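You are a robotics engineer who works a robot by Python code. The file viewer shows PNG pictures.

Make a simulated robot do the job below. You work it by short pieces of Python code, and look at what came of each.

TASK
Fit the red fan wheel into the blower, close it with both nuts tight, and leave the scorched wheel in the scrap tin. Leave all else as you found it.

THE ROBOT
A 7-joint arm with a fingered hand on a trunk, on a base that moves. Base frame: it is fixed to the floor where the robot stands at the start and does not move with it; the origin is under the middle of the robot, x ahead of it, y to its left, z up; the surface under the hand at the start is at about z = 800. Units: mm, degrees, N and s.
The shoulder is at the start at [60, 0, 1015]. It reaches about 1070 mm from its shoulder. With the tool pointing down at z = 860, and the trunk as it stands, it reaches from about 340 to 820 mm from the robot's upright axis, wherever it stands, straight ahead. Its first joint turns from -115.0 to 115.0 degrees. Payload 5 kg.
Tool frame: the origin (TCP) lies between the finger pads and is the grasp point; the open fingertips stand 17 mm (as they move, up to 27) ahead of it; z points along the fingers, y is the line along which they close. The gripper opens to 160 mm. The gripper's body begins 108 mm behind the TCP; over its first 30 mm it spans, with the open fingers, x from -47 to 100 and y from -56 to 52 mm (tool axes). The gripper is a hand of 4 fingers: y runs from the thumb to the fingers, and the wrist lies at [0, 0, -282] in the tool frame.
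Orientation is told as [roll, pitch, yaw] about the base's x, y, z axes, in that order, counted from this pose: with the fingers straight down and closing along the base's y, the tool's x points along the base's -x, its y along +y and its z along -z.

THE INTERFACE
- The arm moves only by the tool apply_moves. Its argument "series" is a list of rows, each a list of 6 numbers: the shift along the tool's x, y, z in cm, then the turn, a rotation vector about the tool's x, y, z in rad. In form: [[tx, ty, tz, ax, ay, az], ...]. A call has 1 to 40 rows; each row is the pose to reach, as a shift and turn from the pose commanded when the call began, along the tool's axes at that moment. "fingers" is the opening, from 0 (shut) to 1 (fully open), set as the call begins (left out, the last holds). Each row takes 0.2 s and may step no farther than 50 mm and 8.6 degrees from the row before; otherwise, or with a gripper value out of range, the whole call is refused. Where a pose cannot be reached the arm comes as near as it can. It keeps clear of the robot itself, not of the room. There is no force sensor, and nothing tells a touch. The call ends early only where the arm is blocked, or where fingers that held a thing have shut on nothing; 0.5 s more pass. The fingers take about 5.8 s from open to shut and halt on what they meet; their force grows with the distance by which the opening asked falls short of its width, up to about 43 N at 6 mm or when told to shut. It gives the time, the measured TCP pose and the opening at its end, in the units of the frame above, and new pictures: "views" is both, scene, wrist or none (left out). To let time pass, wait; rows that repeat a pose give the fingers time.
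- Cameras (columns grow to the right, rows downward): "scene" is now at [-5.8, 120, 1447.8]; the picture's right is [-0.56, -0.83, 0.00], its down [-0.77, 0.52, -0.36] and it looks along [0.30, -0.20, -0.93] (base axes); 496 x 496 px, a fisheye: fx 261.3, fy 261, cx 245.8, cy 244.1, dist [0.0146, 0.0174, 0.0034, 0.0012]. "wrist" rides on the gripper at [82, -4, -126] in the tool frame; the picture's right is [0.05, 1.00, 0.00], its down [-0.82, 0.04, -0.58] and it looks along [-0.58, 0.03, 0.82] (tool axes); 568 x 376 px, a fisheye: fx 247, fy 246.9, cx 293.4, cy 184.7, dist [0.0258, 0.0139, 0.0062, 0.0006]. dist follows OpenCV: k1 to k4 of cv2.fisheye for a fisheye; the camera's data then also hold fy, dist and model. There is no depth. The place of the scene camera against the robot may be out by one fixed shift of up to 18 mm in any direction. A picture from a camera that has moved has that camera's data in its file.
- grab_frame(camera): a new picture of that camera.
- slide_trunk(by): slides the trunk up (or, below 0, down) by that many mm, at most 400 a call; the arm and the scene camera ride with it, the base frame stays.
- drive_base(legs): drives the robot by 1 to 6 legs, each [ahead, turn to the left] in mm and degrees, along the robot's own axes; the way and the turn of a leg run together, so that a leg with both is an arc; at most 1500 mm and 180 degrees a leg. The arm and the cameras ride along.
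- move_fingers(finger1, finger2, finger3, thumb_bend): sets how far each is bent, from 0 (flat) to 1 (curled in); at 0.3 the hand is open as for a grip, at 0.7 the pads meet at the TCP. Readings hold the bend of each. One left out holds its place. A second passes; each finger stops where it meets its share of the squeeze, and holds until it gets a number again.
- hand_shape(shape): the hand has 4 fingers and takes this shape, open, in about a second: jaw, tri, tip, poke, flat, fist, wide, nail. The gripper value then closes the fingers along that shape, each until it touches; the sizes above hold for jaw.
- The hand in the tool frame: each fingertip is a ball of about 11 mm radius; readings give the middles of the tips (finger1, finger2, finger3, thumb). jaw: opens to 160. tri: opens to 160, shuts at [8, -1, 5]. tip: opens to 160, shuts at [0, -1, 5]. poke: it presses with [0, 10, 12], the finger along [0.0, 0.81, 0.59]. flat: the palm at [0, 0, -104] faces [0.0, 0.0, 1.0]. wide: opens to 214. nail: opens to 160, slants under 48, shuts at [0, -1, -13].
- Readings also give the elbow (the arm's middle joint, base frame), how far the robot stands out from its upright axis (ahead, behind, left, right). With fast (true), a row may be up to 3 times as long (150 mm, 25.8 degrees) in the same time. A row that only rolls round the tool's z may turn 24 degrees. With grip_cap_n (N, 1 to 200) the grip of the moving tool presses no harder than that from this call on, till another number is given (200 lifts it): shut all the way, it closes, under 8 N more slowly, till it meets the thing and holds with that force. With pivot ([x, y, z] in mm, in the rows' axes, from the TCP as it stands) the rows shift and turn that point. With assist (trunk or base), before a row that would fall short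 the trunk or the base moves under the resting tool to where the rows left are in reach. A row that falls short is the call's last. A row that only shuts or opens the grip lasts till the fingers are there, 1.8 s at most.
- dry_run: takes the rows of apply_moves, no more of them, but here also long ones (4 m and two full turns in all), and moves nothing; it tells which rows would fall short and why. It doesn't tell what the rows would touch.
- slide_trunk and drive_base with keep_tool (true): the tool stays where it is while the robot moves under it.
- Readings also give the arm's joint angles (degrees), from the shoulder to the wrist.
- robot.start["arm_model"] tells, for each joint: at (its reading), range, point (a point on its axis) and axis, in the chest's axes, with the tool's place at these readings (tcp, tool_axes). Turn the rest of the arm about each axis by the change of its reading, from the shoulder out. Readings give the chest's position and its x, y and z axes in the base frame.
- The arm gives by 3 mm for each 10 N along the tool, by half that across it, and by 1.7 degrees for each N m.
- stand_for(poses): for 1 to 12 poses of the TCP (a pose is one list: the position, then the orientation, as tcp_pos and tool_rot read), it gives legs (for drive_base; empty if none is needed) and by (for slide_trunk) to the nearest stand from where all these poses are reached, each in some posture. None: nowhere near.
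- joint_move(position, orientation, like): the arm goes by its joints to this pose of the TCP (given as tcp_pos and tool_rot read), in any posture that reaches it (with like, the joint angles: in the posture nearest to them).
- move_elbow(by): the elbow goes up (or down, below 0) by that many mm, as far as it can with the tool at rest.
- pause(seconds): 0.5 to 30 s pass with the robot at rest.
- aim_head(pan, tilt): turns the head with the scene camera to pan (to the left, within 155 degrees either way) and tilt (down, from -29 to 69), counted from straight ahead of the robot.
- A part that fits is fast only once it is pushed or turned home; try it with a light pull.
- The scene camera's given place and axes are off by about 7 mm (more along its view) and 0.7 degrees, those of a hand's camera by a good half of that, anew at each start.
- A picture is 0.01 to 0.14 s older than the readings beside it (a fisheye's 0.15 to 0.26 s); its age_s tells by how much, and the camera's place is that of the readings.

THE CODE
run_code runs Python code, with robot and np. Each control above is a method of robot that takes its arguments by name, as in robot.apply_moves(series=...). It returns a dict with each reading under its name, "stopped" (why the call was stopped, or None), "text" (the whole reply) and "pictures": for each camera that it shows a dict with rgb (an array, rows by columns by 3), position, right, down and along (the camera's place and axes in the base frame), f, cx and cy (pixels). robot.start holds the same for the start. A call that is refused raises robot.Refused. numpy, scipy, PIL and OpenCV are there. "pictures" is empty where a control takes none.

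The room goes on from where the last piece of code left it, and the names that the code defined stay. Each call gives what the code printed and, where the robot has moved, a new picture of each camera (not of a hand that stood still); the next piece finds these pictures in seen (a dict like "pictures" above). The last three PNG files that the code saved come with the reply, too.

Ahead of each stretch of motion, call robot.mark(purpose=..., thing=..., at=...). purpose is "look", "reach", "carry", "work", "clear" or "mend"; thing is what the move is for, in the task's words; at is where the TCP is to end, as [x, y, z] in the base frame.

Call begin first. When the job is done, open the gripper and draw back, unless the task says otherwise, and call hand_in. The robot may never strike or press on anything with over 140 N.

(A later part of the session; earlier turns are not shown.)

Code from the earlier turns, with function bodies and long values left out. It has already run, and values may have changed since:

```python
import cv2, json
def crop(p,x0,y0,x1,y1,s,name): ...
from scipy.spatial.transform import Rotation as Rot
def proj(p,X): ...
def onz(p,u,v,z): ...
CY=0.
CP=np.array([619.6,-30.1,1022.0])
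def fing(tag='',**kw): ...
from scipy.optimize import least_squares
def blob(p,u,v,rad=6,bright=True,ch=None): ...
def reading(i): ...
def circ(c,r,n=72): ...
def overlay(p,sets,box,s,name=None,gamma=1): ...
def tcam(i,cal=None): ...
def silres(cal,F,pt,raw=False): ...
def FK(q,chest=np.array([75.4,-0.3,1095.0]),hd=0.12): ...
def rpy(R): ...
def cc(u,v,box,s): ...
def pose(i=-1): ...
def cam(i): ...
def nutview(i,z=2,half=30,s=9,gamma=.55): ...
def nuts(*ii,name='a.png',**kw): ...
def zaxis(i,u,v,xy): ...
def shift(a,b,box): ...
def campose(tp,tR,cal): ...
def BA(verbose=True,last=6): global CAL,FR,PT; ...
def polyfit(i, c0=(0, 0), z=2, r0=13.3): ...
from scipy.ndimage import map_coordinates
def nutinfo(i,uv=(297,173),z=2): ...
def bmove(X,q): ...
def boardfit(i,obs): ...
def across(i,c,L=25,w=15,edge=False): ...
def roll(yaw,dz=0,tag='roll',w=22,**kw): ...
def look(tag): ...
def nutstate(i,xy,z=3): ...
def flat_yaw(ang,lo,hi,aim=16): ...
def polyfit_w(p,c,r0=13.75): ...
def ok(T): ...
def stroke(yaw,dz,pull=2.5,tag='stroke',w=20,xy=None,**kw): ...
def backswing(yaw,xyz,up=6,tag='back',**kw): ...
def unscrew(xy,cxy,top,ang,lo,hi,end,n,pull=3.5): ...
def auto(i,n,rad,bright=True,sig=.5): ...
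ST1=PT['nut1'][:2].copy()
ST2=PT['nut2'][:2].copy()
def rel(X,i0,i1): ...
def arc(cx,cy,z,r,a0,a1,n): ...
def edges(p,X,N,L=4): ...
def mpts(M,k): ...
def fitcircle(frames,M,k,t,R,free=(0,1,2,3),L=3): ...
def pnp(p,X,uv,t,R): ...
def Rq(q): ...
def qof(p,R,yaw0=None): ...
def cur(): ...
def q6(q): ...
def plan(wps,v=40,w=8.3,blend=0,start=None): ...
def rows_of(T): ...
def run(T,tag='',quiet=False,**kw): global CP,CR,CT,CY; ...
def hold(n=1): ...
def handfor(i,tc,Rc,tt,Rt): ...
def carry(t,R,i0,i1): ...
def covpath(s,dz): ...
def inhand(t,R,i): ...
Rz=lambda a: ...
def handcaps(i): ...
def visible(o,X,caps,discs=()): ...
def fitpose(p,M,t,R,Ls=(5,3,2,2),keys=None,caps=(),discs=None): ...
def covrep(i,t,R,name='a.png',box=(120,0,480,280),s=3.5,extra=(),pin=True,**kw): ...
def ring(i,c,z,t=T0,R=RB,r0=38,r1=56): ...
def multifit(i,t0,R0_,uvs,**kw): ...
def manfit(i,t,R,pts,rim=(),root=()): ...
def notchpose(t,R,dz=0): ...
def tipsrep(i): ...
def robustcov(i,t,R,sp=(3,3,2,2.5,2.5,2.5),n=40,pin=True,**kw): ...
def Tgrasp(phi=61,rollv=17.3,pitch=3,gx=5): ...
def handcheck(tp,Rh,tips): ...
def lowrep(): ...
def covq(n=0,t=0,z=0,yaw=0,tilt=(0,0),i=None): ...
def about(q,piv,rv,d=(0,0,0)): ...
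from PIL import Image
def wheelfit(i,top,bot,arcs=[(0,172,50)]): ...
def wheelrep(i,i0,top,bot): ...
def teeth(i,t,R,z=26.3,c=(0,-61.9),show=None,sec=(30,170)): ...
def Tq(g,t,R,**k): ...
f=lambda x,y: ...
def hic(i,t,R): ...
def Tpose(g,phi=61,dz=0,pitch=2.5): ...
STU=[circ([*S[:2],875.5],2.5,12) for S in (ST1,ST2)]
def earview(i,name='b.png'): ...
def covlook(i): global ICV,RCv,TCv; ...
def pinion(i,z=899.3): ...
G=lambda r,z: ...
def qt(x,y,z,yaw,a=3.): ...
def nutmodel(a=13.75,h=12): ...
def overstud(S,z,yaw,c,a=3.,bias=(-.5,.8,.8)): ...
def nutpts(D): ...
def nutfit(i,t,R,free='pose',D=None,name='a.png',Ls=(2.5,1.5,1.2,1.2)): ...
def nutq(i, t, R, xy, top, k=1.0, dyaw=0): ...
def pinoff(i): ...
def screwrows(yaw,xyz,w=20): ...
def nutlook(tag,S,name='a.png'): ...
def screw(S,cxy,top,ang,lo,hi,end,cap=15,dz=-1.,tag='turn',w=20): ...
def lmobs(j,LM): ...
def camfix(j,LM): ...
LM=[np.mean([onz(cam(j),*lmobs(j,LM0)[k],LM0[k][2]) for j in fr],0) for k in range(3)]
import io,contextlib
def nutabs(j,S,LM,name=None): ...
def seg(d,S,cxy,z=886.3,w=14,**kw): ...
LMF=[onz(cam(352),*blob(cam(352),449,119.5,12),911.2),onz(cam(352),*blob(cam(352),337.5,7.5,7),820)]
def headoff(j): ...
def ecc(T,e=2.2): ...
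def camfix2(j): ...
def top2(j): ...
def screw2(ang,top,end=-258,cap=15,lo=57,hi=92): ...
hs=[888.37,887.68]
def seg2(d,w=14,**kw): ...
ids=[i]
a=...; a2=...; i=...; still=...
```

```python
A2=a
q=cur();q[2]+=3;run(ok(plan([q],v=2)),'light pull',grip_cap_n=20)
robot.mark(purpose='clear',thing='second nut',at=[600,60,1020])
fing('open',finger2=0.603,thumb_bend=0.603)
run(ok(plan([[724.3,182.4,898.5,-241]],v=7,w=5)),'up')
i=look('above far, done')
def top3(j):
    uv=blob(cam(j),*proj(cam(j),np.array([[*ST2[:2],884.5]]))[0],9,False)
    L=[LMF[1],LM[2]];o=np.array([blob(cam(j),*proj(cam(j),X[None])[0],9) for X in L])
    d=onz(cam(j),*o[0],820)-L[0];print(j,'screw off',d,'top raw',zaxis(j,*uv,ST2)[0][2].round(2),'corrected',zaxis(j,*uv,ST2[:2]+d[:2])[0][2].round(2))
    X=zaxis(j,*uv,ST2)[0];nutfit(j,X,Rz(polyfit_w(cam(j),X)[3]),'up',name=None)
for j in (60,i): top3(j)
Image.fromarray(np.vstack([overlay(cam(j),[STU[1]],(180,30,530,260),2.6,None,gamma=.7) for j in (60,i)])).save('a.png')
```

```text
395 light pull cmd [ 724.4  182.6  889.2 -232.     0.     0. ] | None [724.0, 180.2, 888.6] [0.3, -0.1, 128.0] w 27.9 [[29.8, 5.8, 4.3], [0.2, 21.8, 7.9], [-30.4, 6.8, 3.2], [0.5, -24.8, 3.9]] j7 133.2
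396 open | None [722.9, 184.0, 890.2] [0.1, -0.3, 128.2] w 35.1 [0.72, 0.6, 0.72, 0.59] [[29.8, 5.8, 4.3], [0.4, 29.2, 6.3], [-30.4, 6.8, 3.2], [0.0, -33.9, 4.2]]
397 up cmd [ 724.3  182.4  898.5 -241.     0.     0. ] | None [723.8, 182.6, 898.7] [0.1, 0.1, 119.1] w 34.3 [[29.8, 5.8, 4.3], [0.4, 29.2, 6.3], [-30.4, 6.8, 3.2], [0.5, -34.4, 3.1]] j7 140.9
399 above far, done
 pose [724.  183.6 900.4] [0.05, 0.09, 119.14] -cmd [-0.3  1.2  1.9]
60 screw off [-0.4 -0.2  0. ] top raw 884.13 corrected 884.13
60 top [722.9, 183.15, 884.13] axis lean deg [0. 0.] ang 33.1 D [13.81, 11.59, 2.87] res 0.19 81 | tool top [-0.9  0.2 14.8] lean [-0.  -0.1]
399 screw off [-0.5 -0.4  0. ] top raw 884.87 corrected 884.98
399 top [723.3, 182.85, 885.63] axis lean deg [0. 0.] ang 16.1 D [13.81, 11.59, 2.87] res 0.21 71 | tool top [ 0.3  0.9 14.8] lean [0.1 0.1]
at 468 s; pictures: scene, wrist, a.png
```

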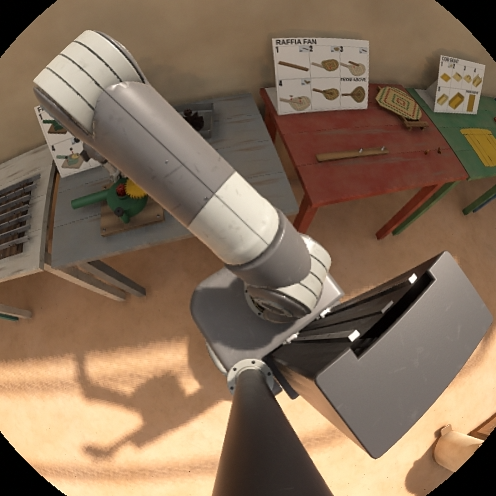

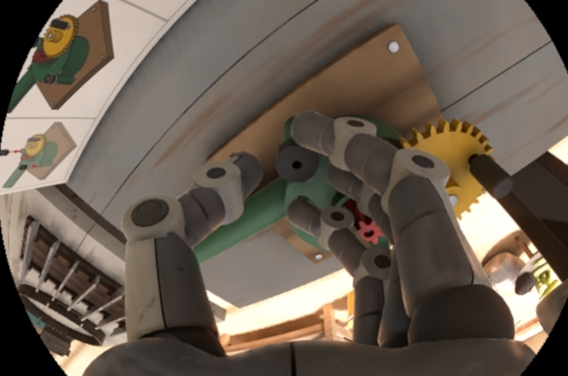

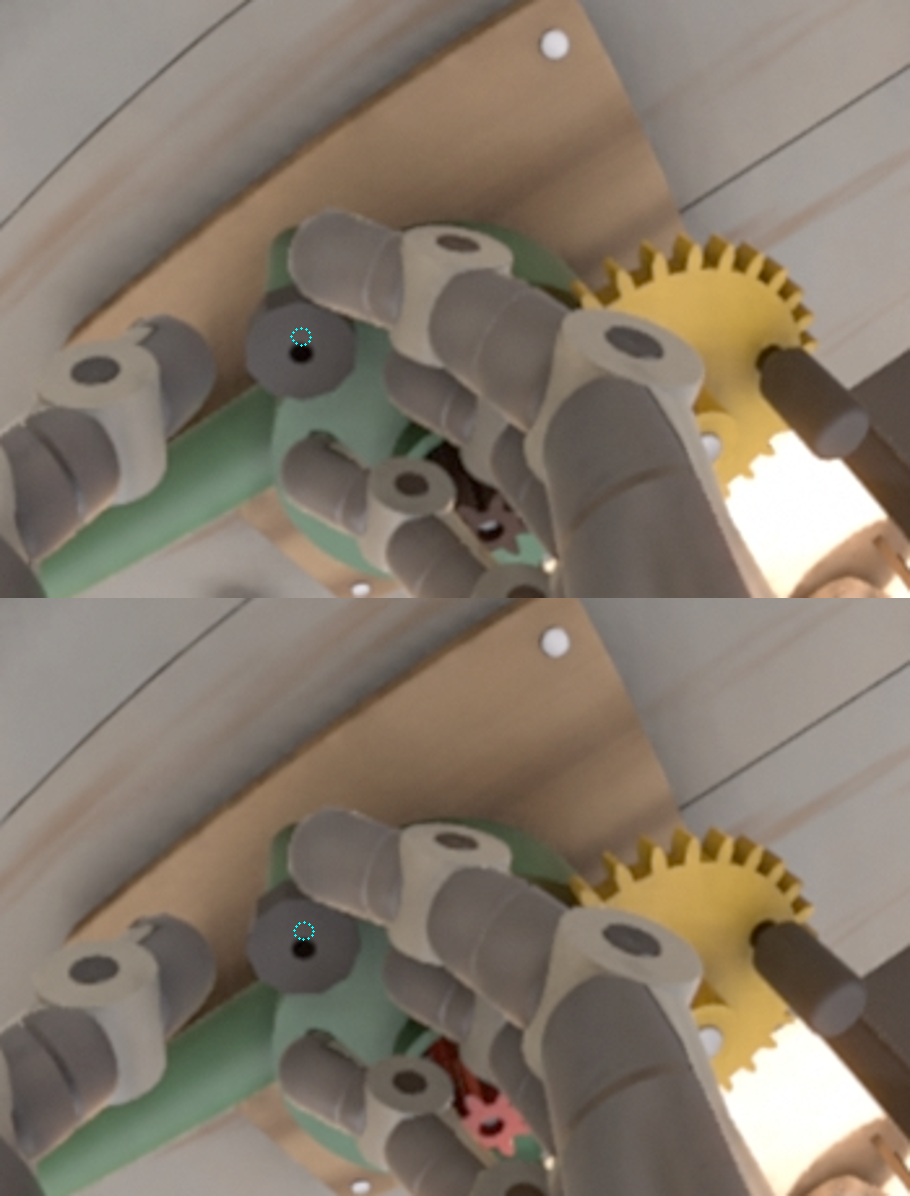

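```python
IF=i
def polymask(P):
    m=np.zeros((376,568),np.uint8);cv2.fillPoly(m,[np.array(P,np.int32)],1);return m>0
def hp(p):
    g=np.log(np.asarray(p['rgb']).astype(np.float32).mean(2)+8);return cv2.GaussianBlur(g,(0,0),.8)-cv2.GaussianBlur(g,(0,0),3)
def align(j0,j1,regs,name=None):
    p0,p1=cam(j0),cam(j1);g0,g1=hp(p0),hp(p1);X=[];I=[];vis=np.asarray(p0['rgb']).copy()
    for P,z in regs:
        v,u=np.nonzero(polymask(P));X+=[onz(p0,a,b,z) for a,b in zip(u,v)];I+=list(g0[v,u]);cv2.polylines(vis,[np.array(P,np.int32)],True,(0,255,255))
    X=np.array(X);I=np.array(I);c=pose(j1)[0]
    W=lambda d,Y:(Y-c)@Rot.from_rotvec(d[3:],degrees=True).as_matrix().T+c+d[:3]
    f_=lambda d:np.r_[map_coordinates(g1,proj(p1,W(d,X))[:,::-1].T,order=3,mode='nearest')-I,d[3:]*.15]
    s=least_squares(f_,np.zeros(6),loss='soft_l1',f_scale=.02,diff_step=None,x_scale=[1,1,1,.2,.2,.2],jac=lambda d:np.stack([(f_(d+e)-f_(d-e))/(2*e.sum()) for e in np.diag([.1,.1,.1,.02,.02,.02])],1))
    print(j0,j1,'frame shift',s.x.round(2).tolist(),'rms',s.fun.std().round(4),'of',I.std().round(4))
    if name: Image.fromarray(vis).resize((1136,752)).save(name)
    return lambda Y:W(s.x,Y)
regs=[([(384,38),(403,38),(403,57),(384,57)],820),([(312,251),(325,251),(325,263),(312,263)],820),
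      ([(235,128),(300,76),(395,21),(399,30),(304,86),(241,136)],818),([(396,30),(405,24),(446,110),(437,114)],818),
      ([(235,55),(330,3),(380,3),(290,65),(215,125),(180,160),(160,150)],800),([(420,10),(470,10),(510,60),(455,100)],800),
      ([(222,270),(270,245),(300,270),(335,285),(240,312)],800)]
Wf=align(60,IF,regs,'a.png')
uv0=blob(cam(60),*proj(cam(60),np.array([[*ST2[:2],884.2]]))[0],9,False);X0=zaxis(60,*uv0,ST2)[0];X0n=Wf(X0[None])[0]
uv1=blob(cam(IF),*proj(cam(IF),X0n[None])[0],9,False);X1,e=zaxis(IF,*uv1,X0n);print('far nut: height now minus at first',round(X1[2]-X0n[2],2),e)
```

```text
60 399 frame shift [0.25, 0.1, 0.97, -0.0, 0.03, 0.05] rms 0.0309 of 0.0567
far nut: height now minus at first -0.18 [-0.1 -0.1]
at 468 s; pictures: a.png
```

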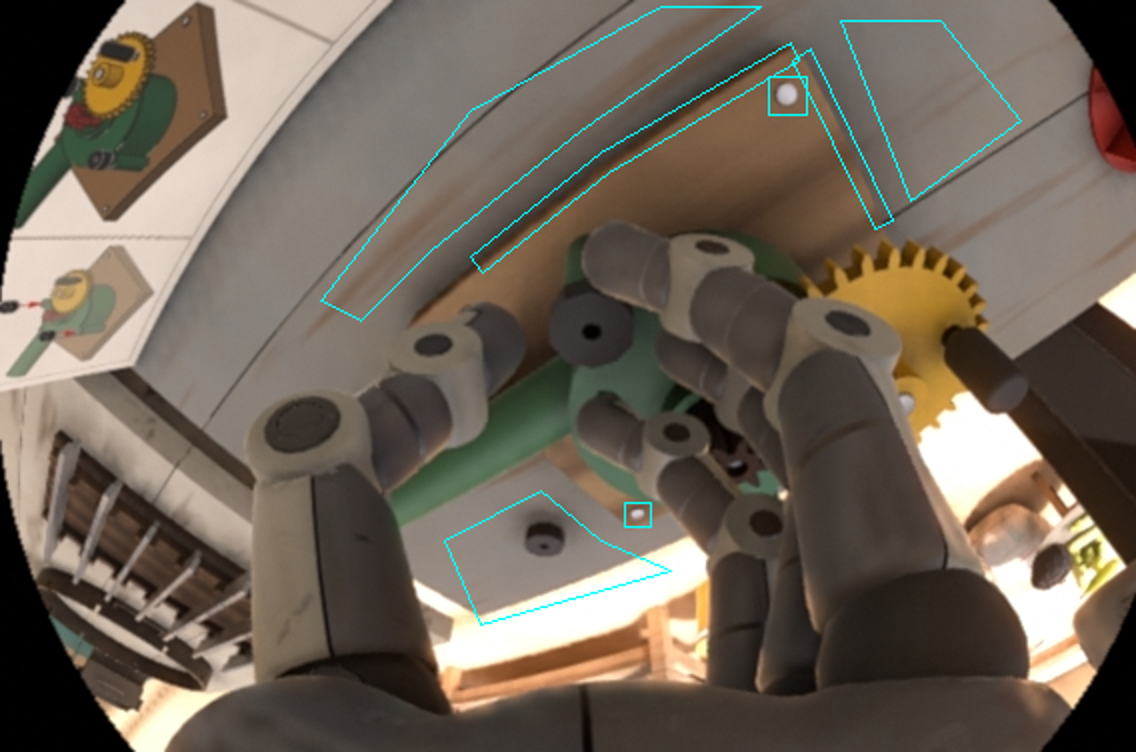

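```python
robot.mark(purpose='clear',thing='blower',at=[570,110,1010])
run(ok(plan([[724,182.4,930,-241],[712,180,960,-234]],v=25,blend=12)),'up')
run(ok(plan([[660,160,1000,-205],[570,110,1010,-160]],v=14,w=5,blend=40)),'away',fingers=1.0,grip_cap_n=200)
i=look('final');print(reading(i)['grip_width'],reading(i)['fingertips'])
s=robot.grab_frame(camera='scene')['pictures']['scene'];crop(s,20,60,290,280,4,'a.png')
s0=robot.start['pictures']['scene'];Image.fromarray(np.hstack([s0['rgb'],s['rgb']])).resize((1984,992),Image.LANCZOS).save('b.png')
overlay(cam(i),[circ([*S[:2],884.2],14,20) for S in (ST1,ST2)],(130,0,400,200),4.5,'c.png',gamma=.8)
```

```text
400 up cmd [ 712.  180.  960. -234.    0.    0.] | None [709.8, 181.2, 961.7] [-0.2, -0.3, 126.1] w 34.3 [[29.8, 5.8, 4.3], [0.4, 29.2, 6.3], [-30.4, 6.8, 3.2], [0.5, -34.4, 3.1]] j7 133.1
401 away cmd [ 570.  110. 1010. -160.    0.    0.] | None [570.9, 111.9, 1011.0] [-0.1, -0.2, -159.6] w 159.3 [[30.8, 90.5, 6.6], [0.0, 90.6, 6.6], [-30.0, 90.4, 6.2], [0.6, -92.4, 3.2]] j7 64.0
403 final
 pose [ 570.7  110.6 1012. ] [-0.01, -0.01, -159.83] -cmd [0.7 0.6 2. ]
159.3 [[30.8, 90.5, 6.6], [0.0, 90.6, 6.6], [-30.0, 90.4, 6.2], [0.6, -92.4, 3.2]]
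at 474 s; pictures: scene, wrist, a.png, b.png, c.png
```

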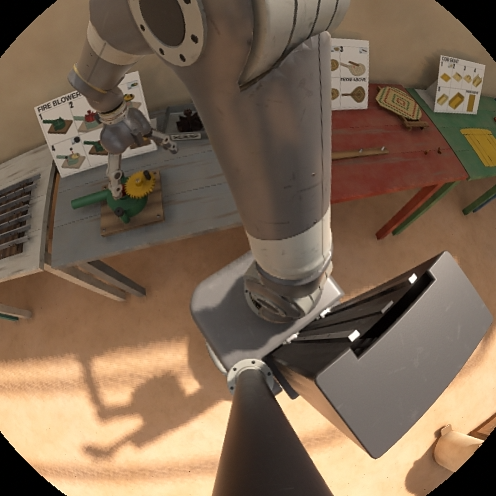

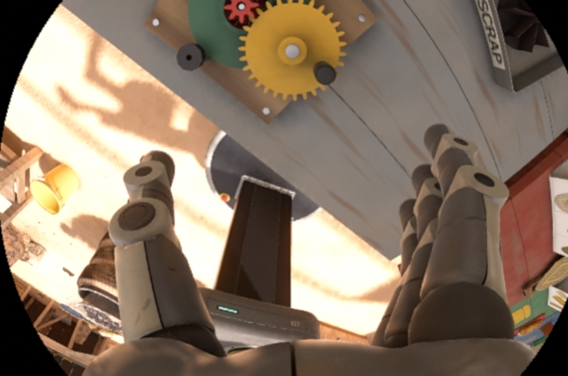

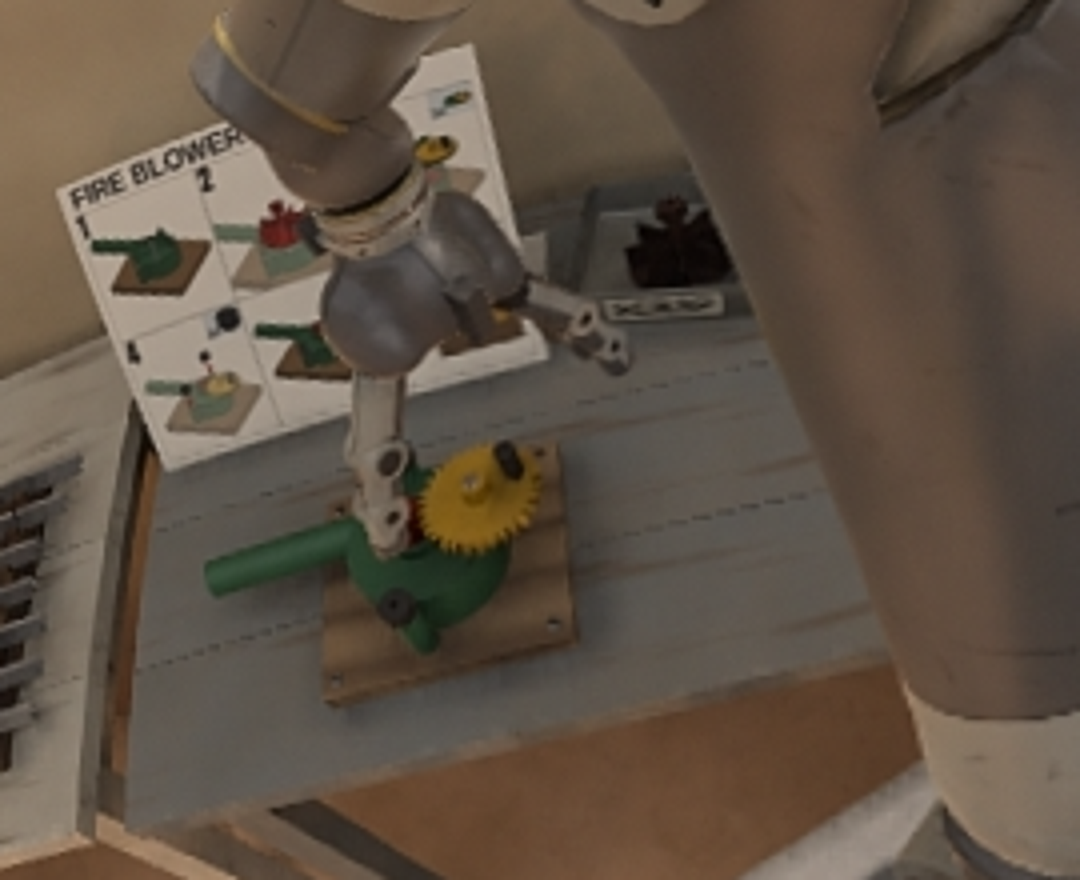

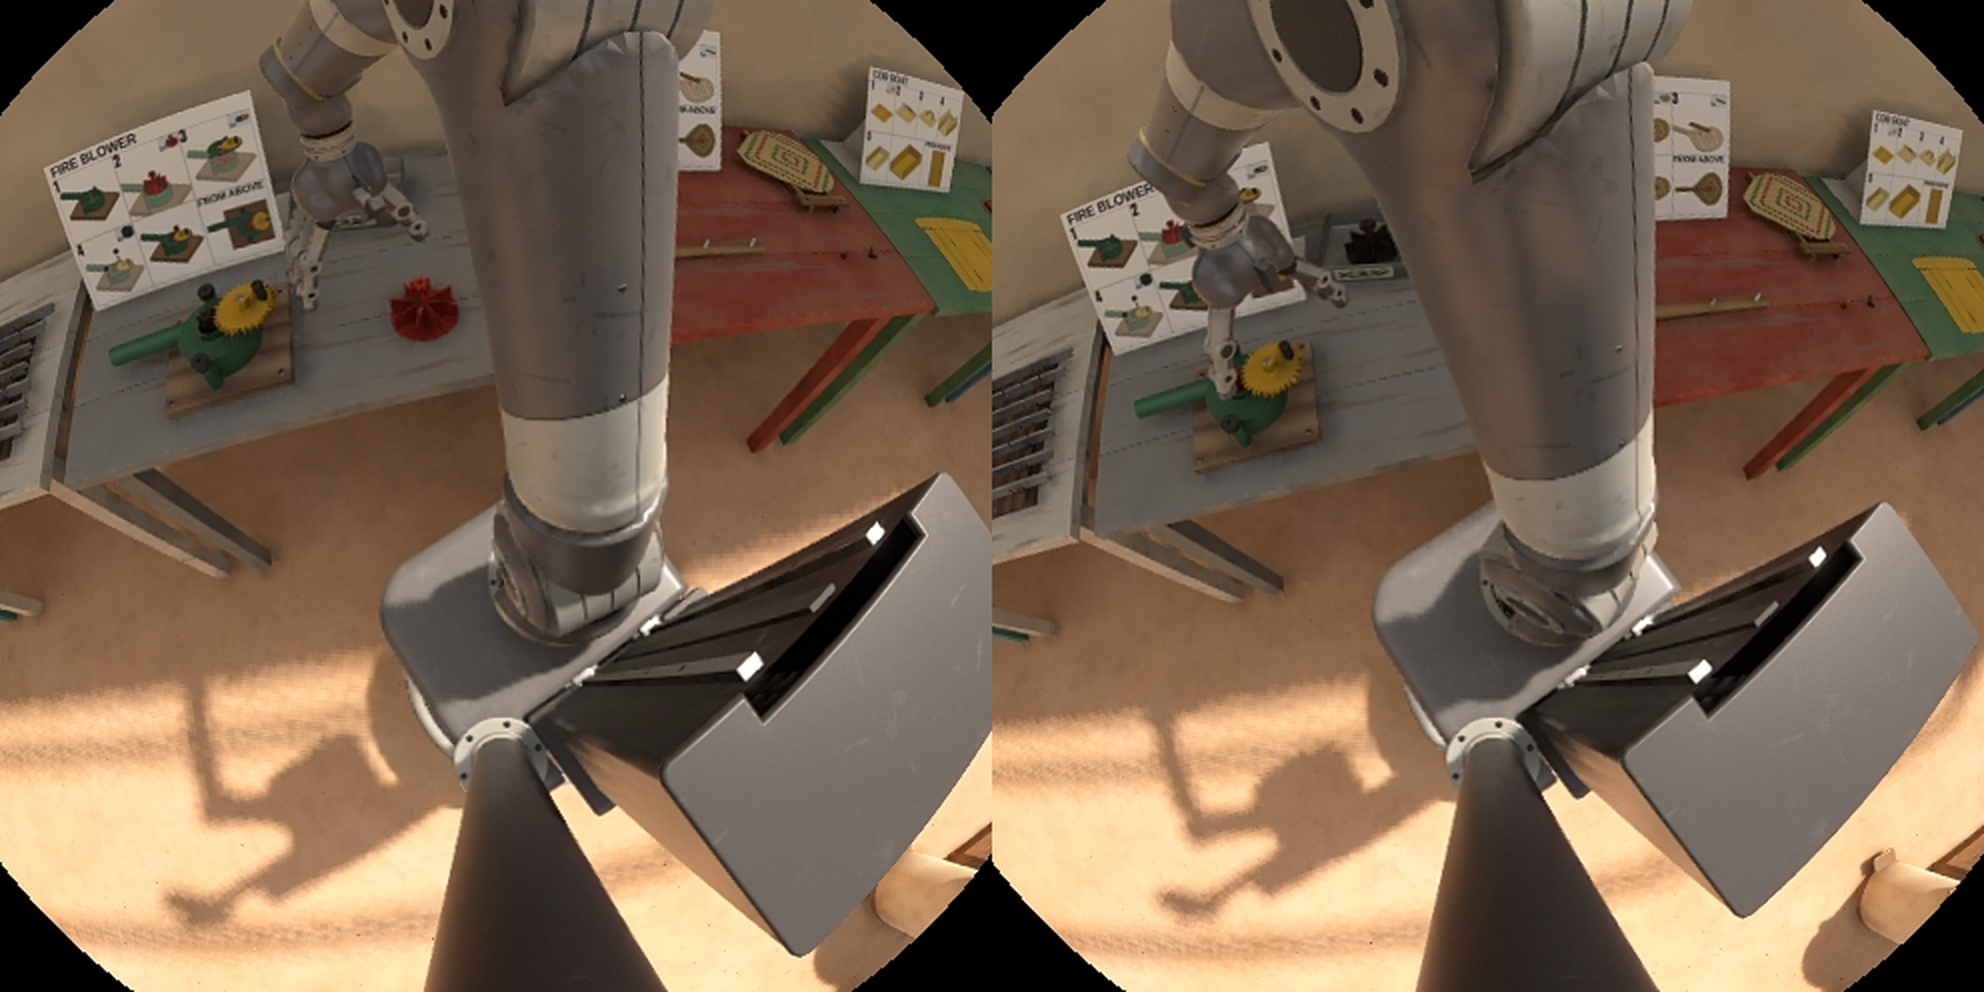

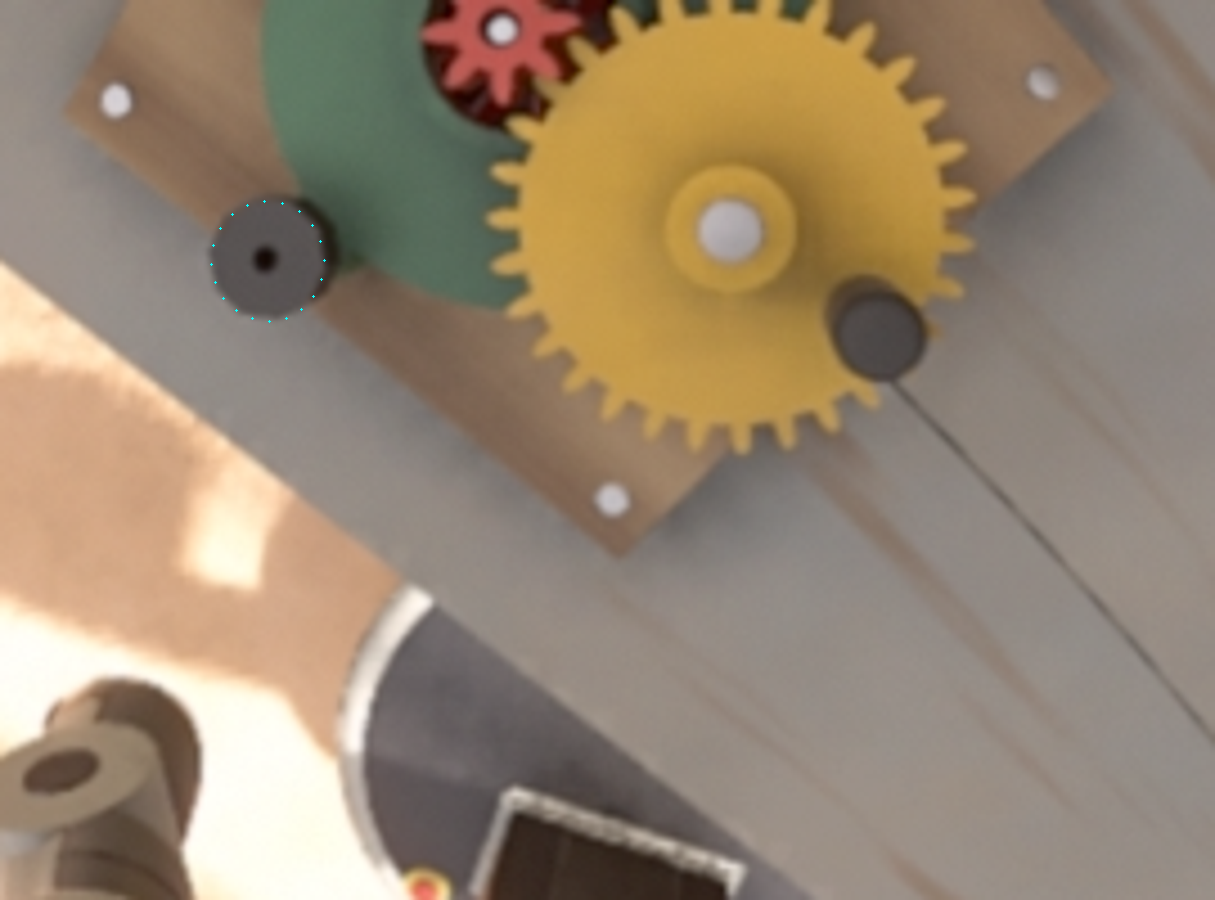

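Request:
hand_in()

```text
Handed in.
```

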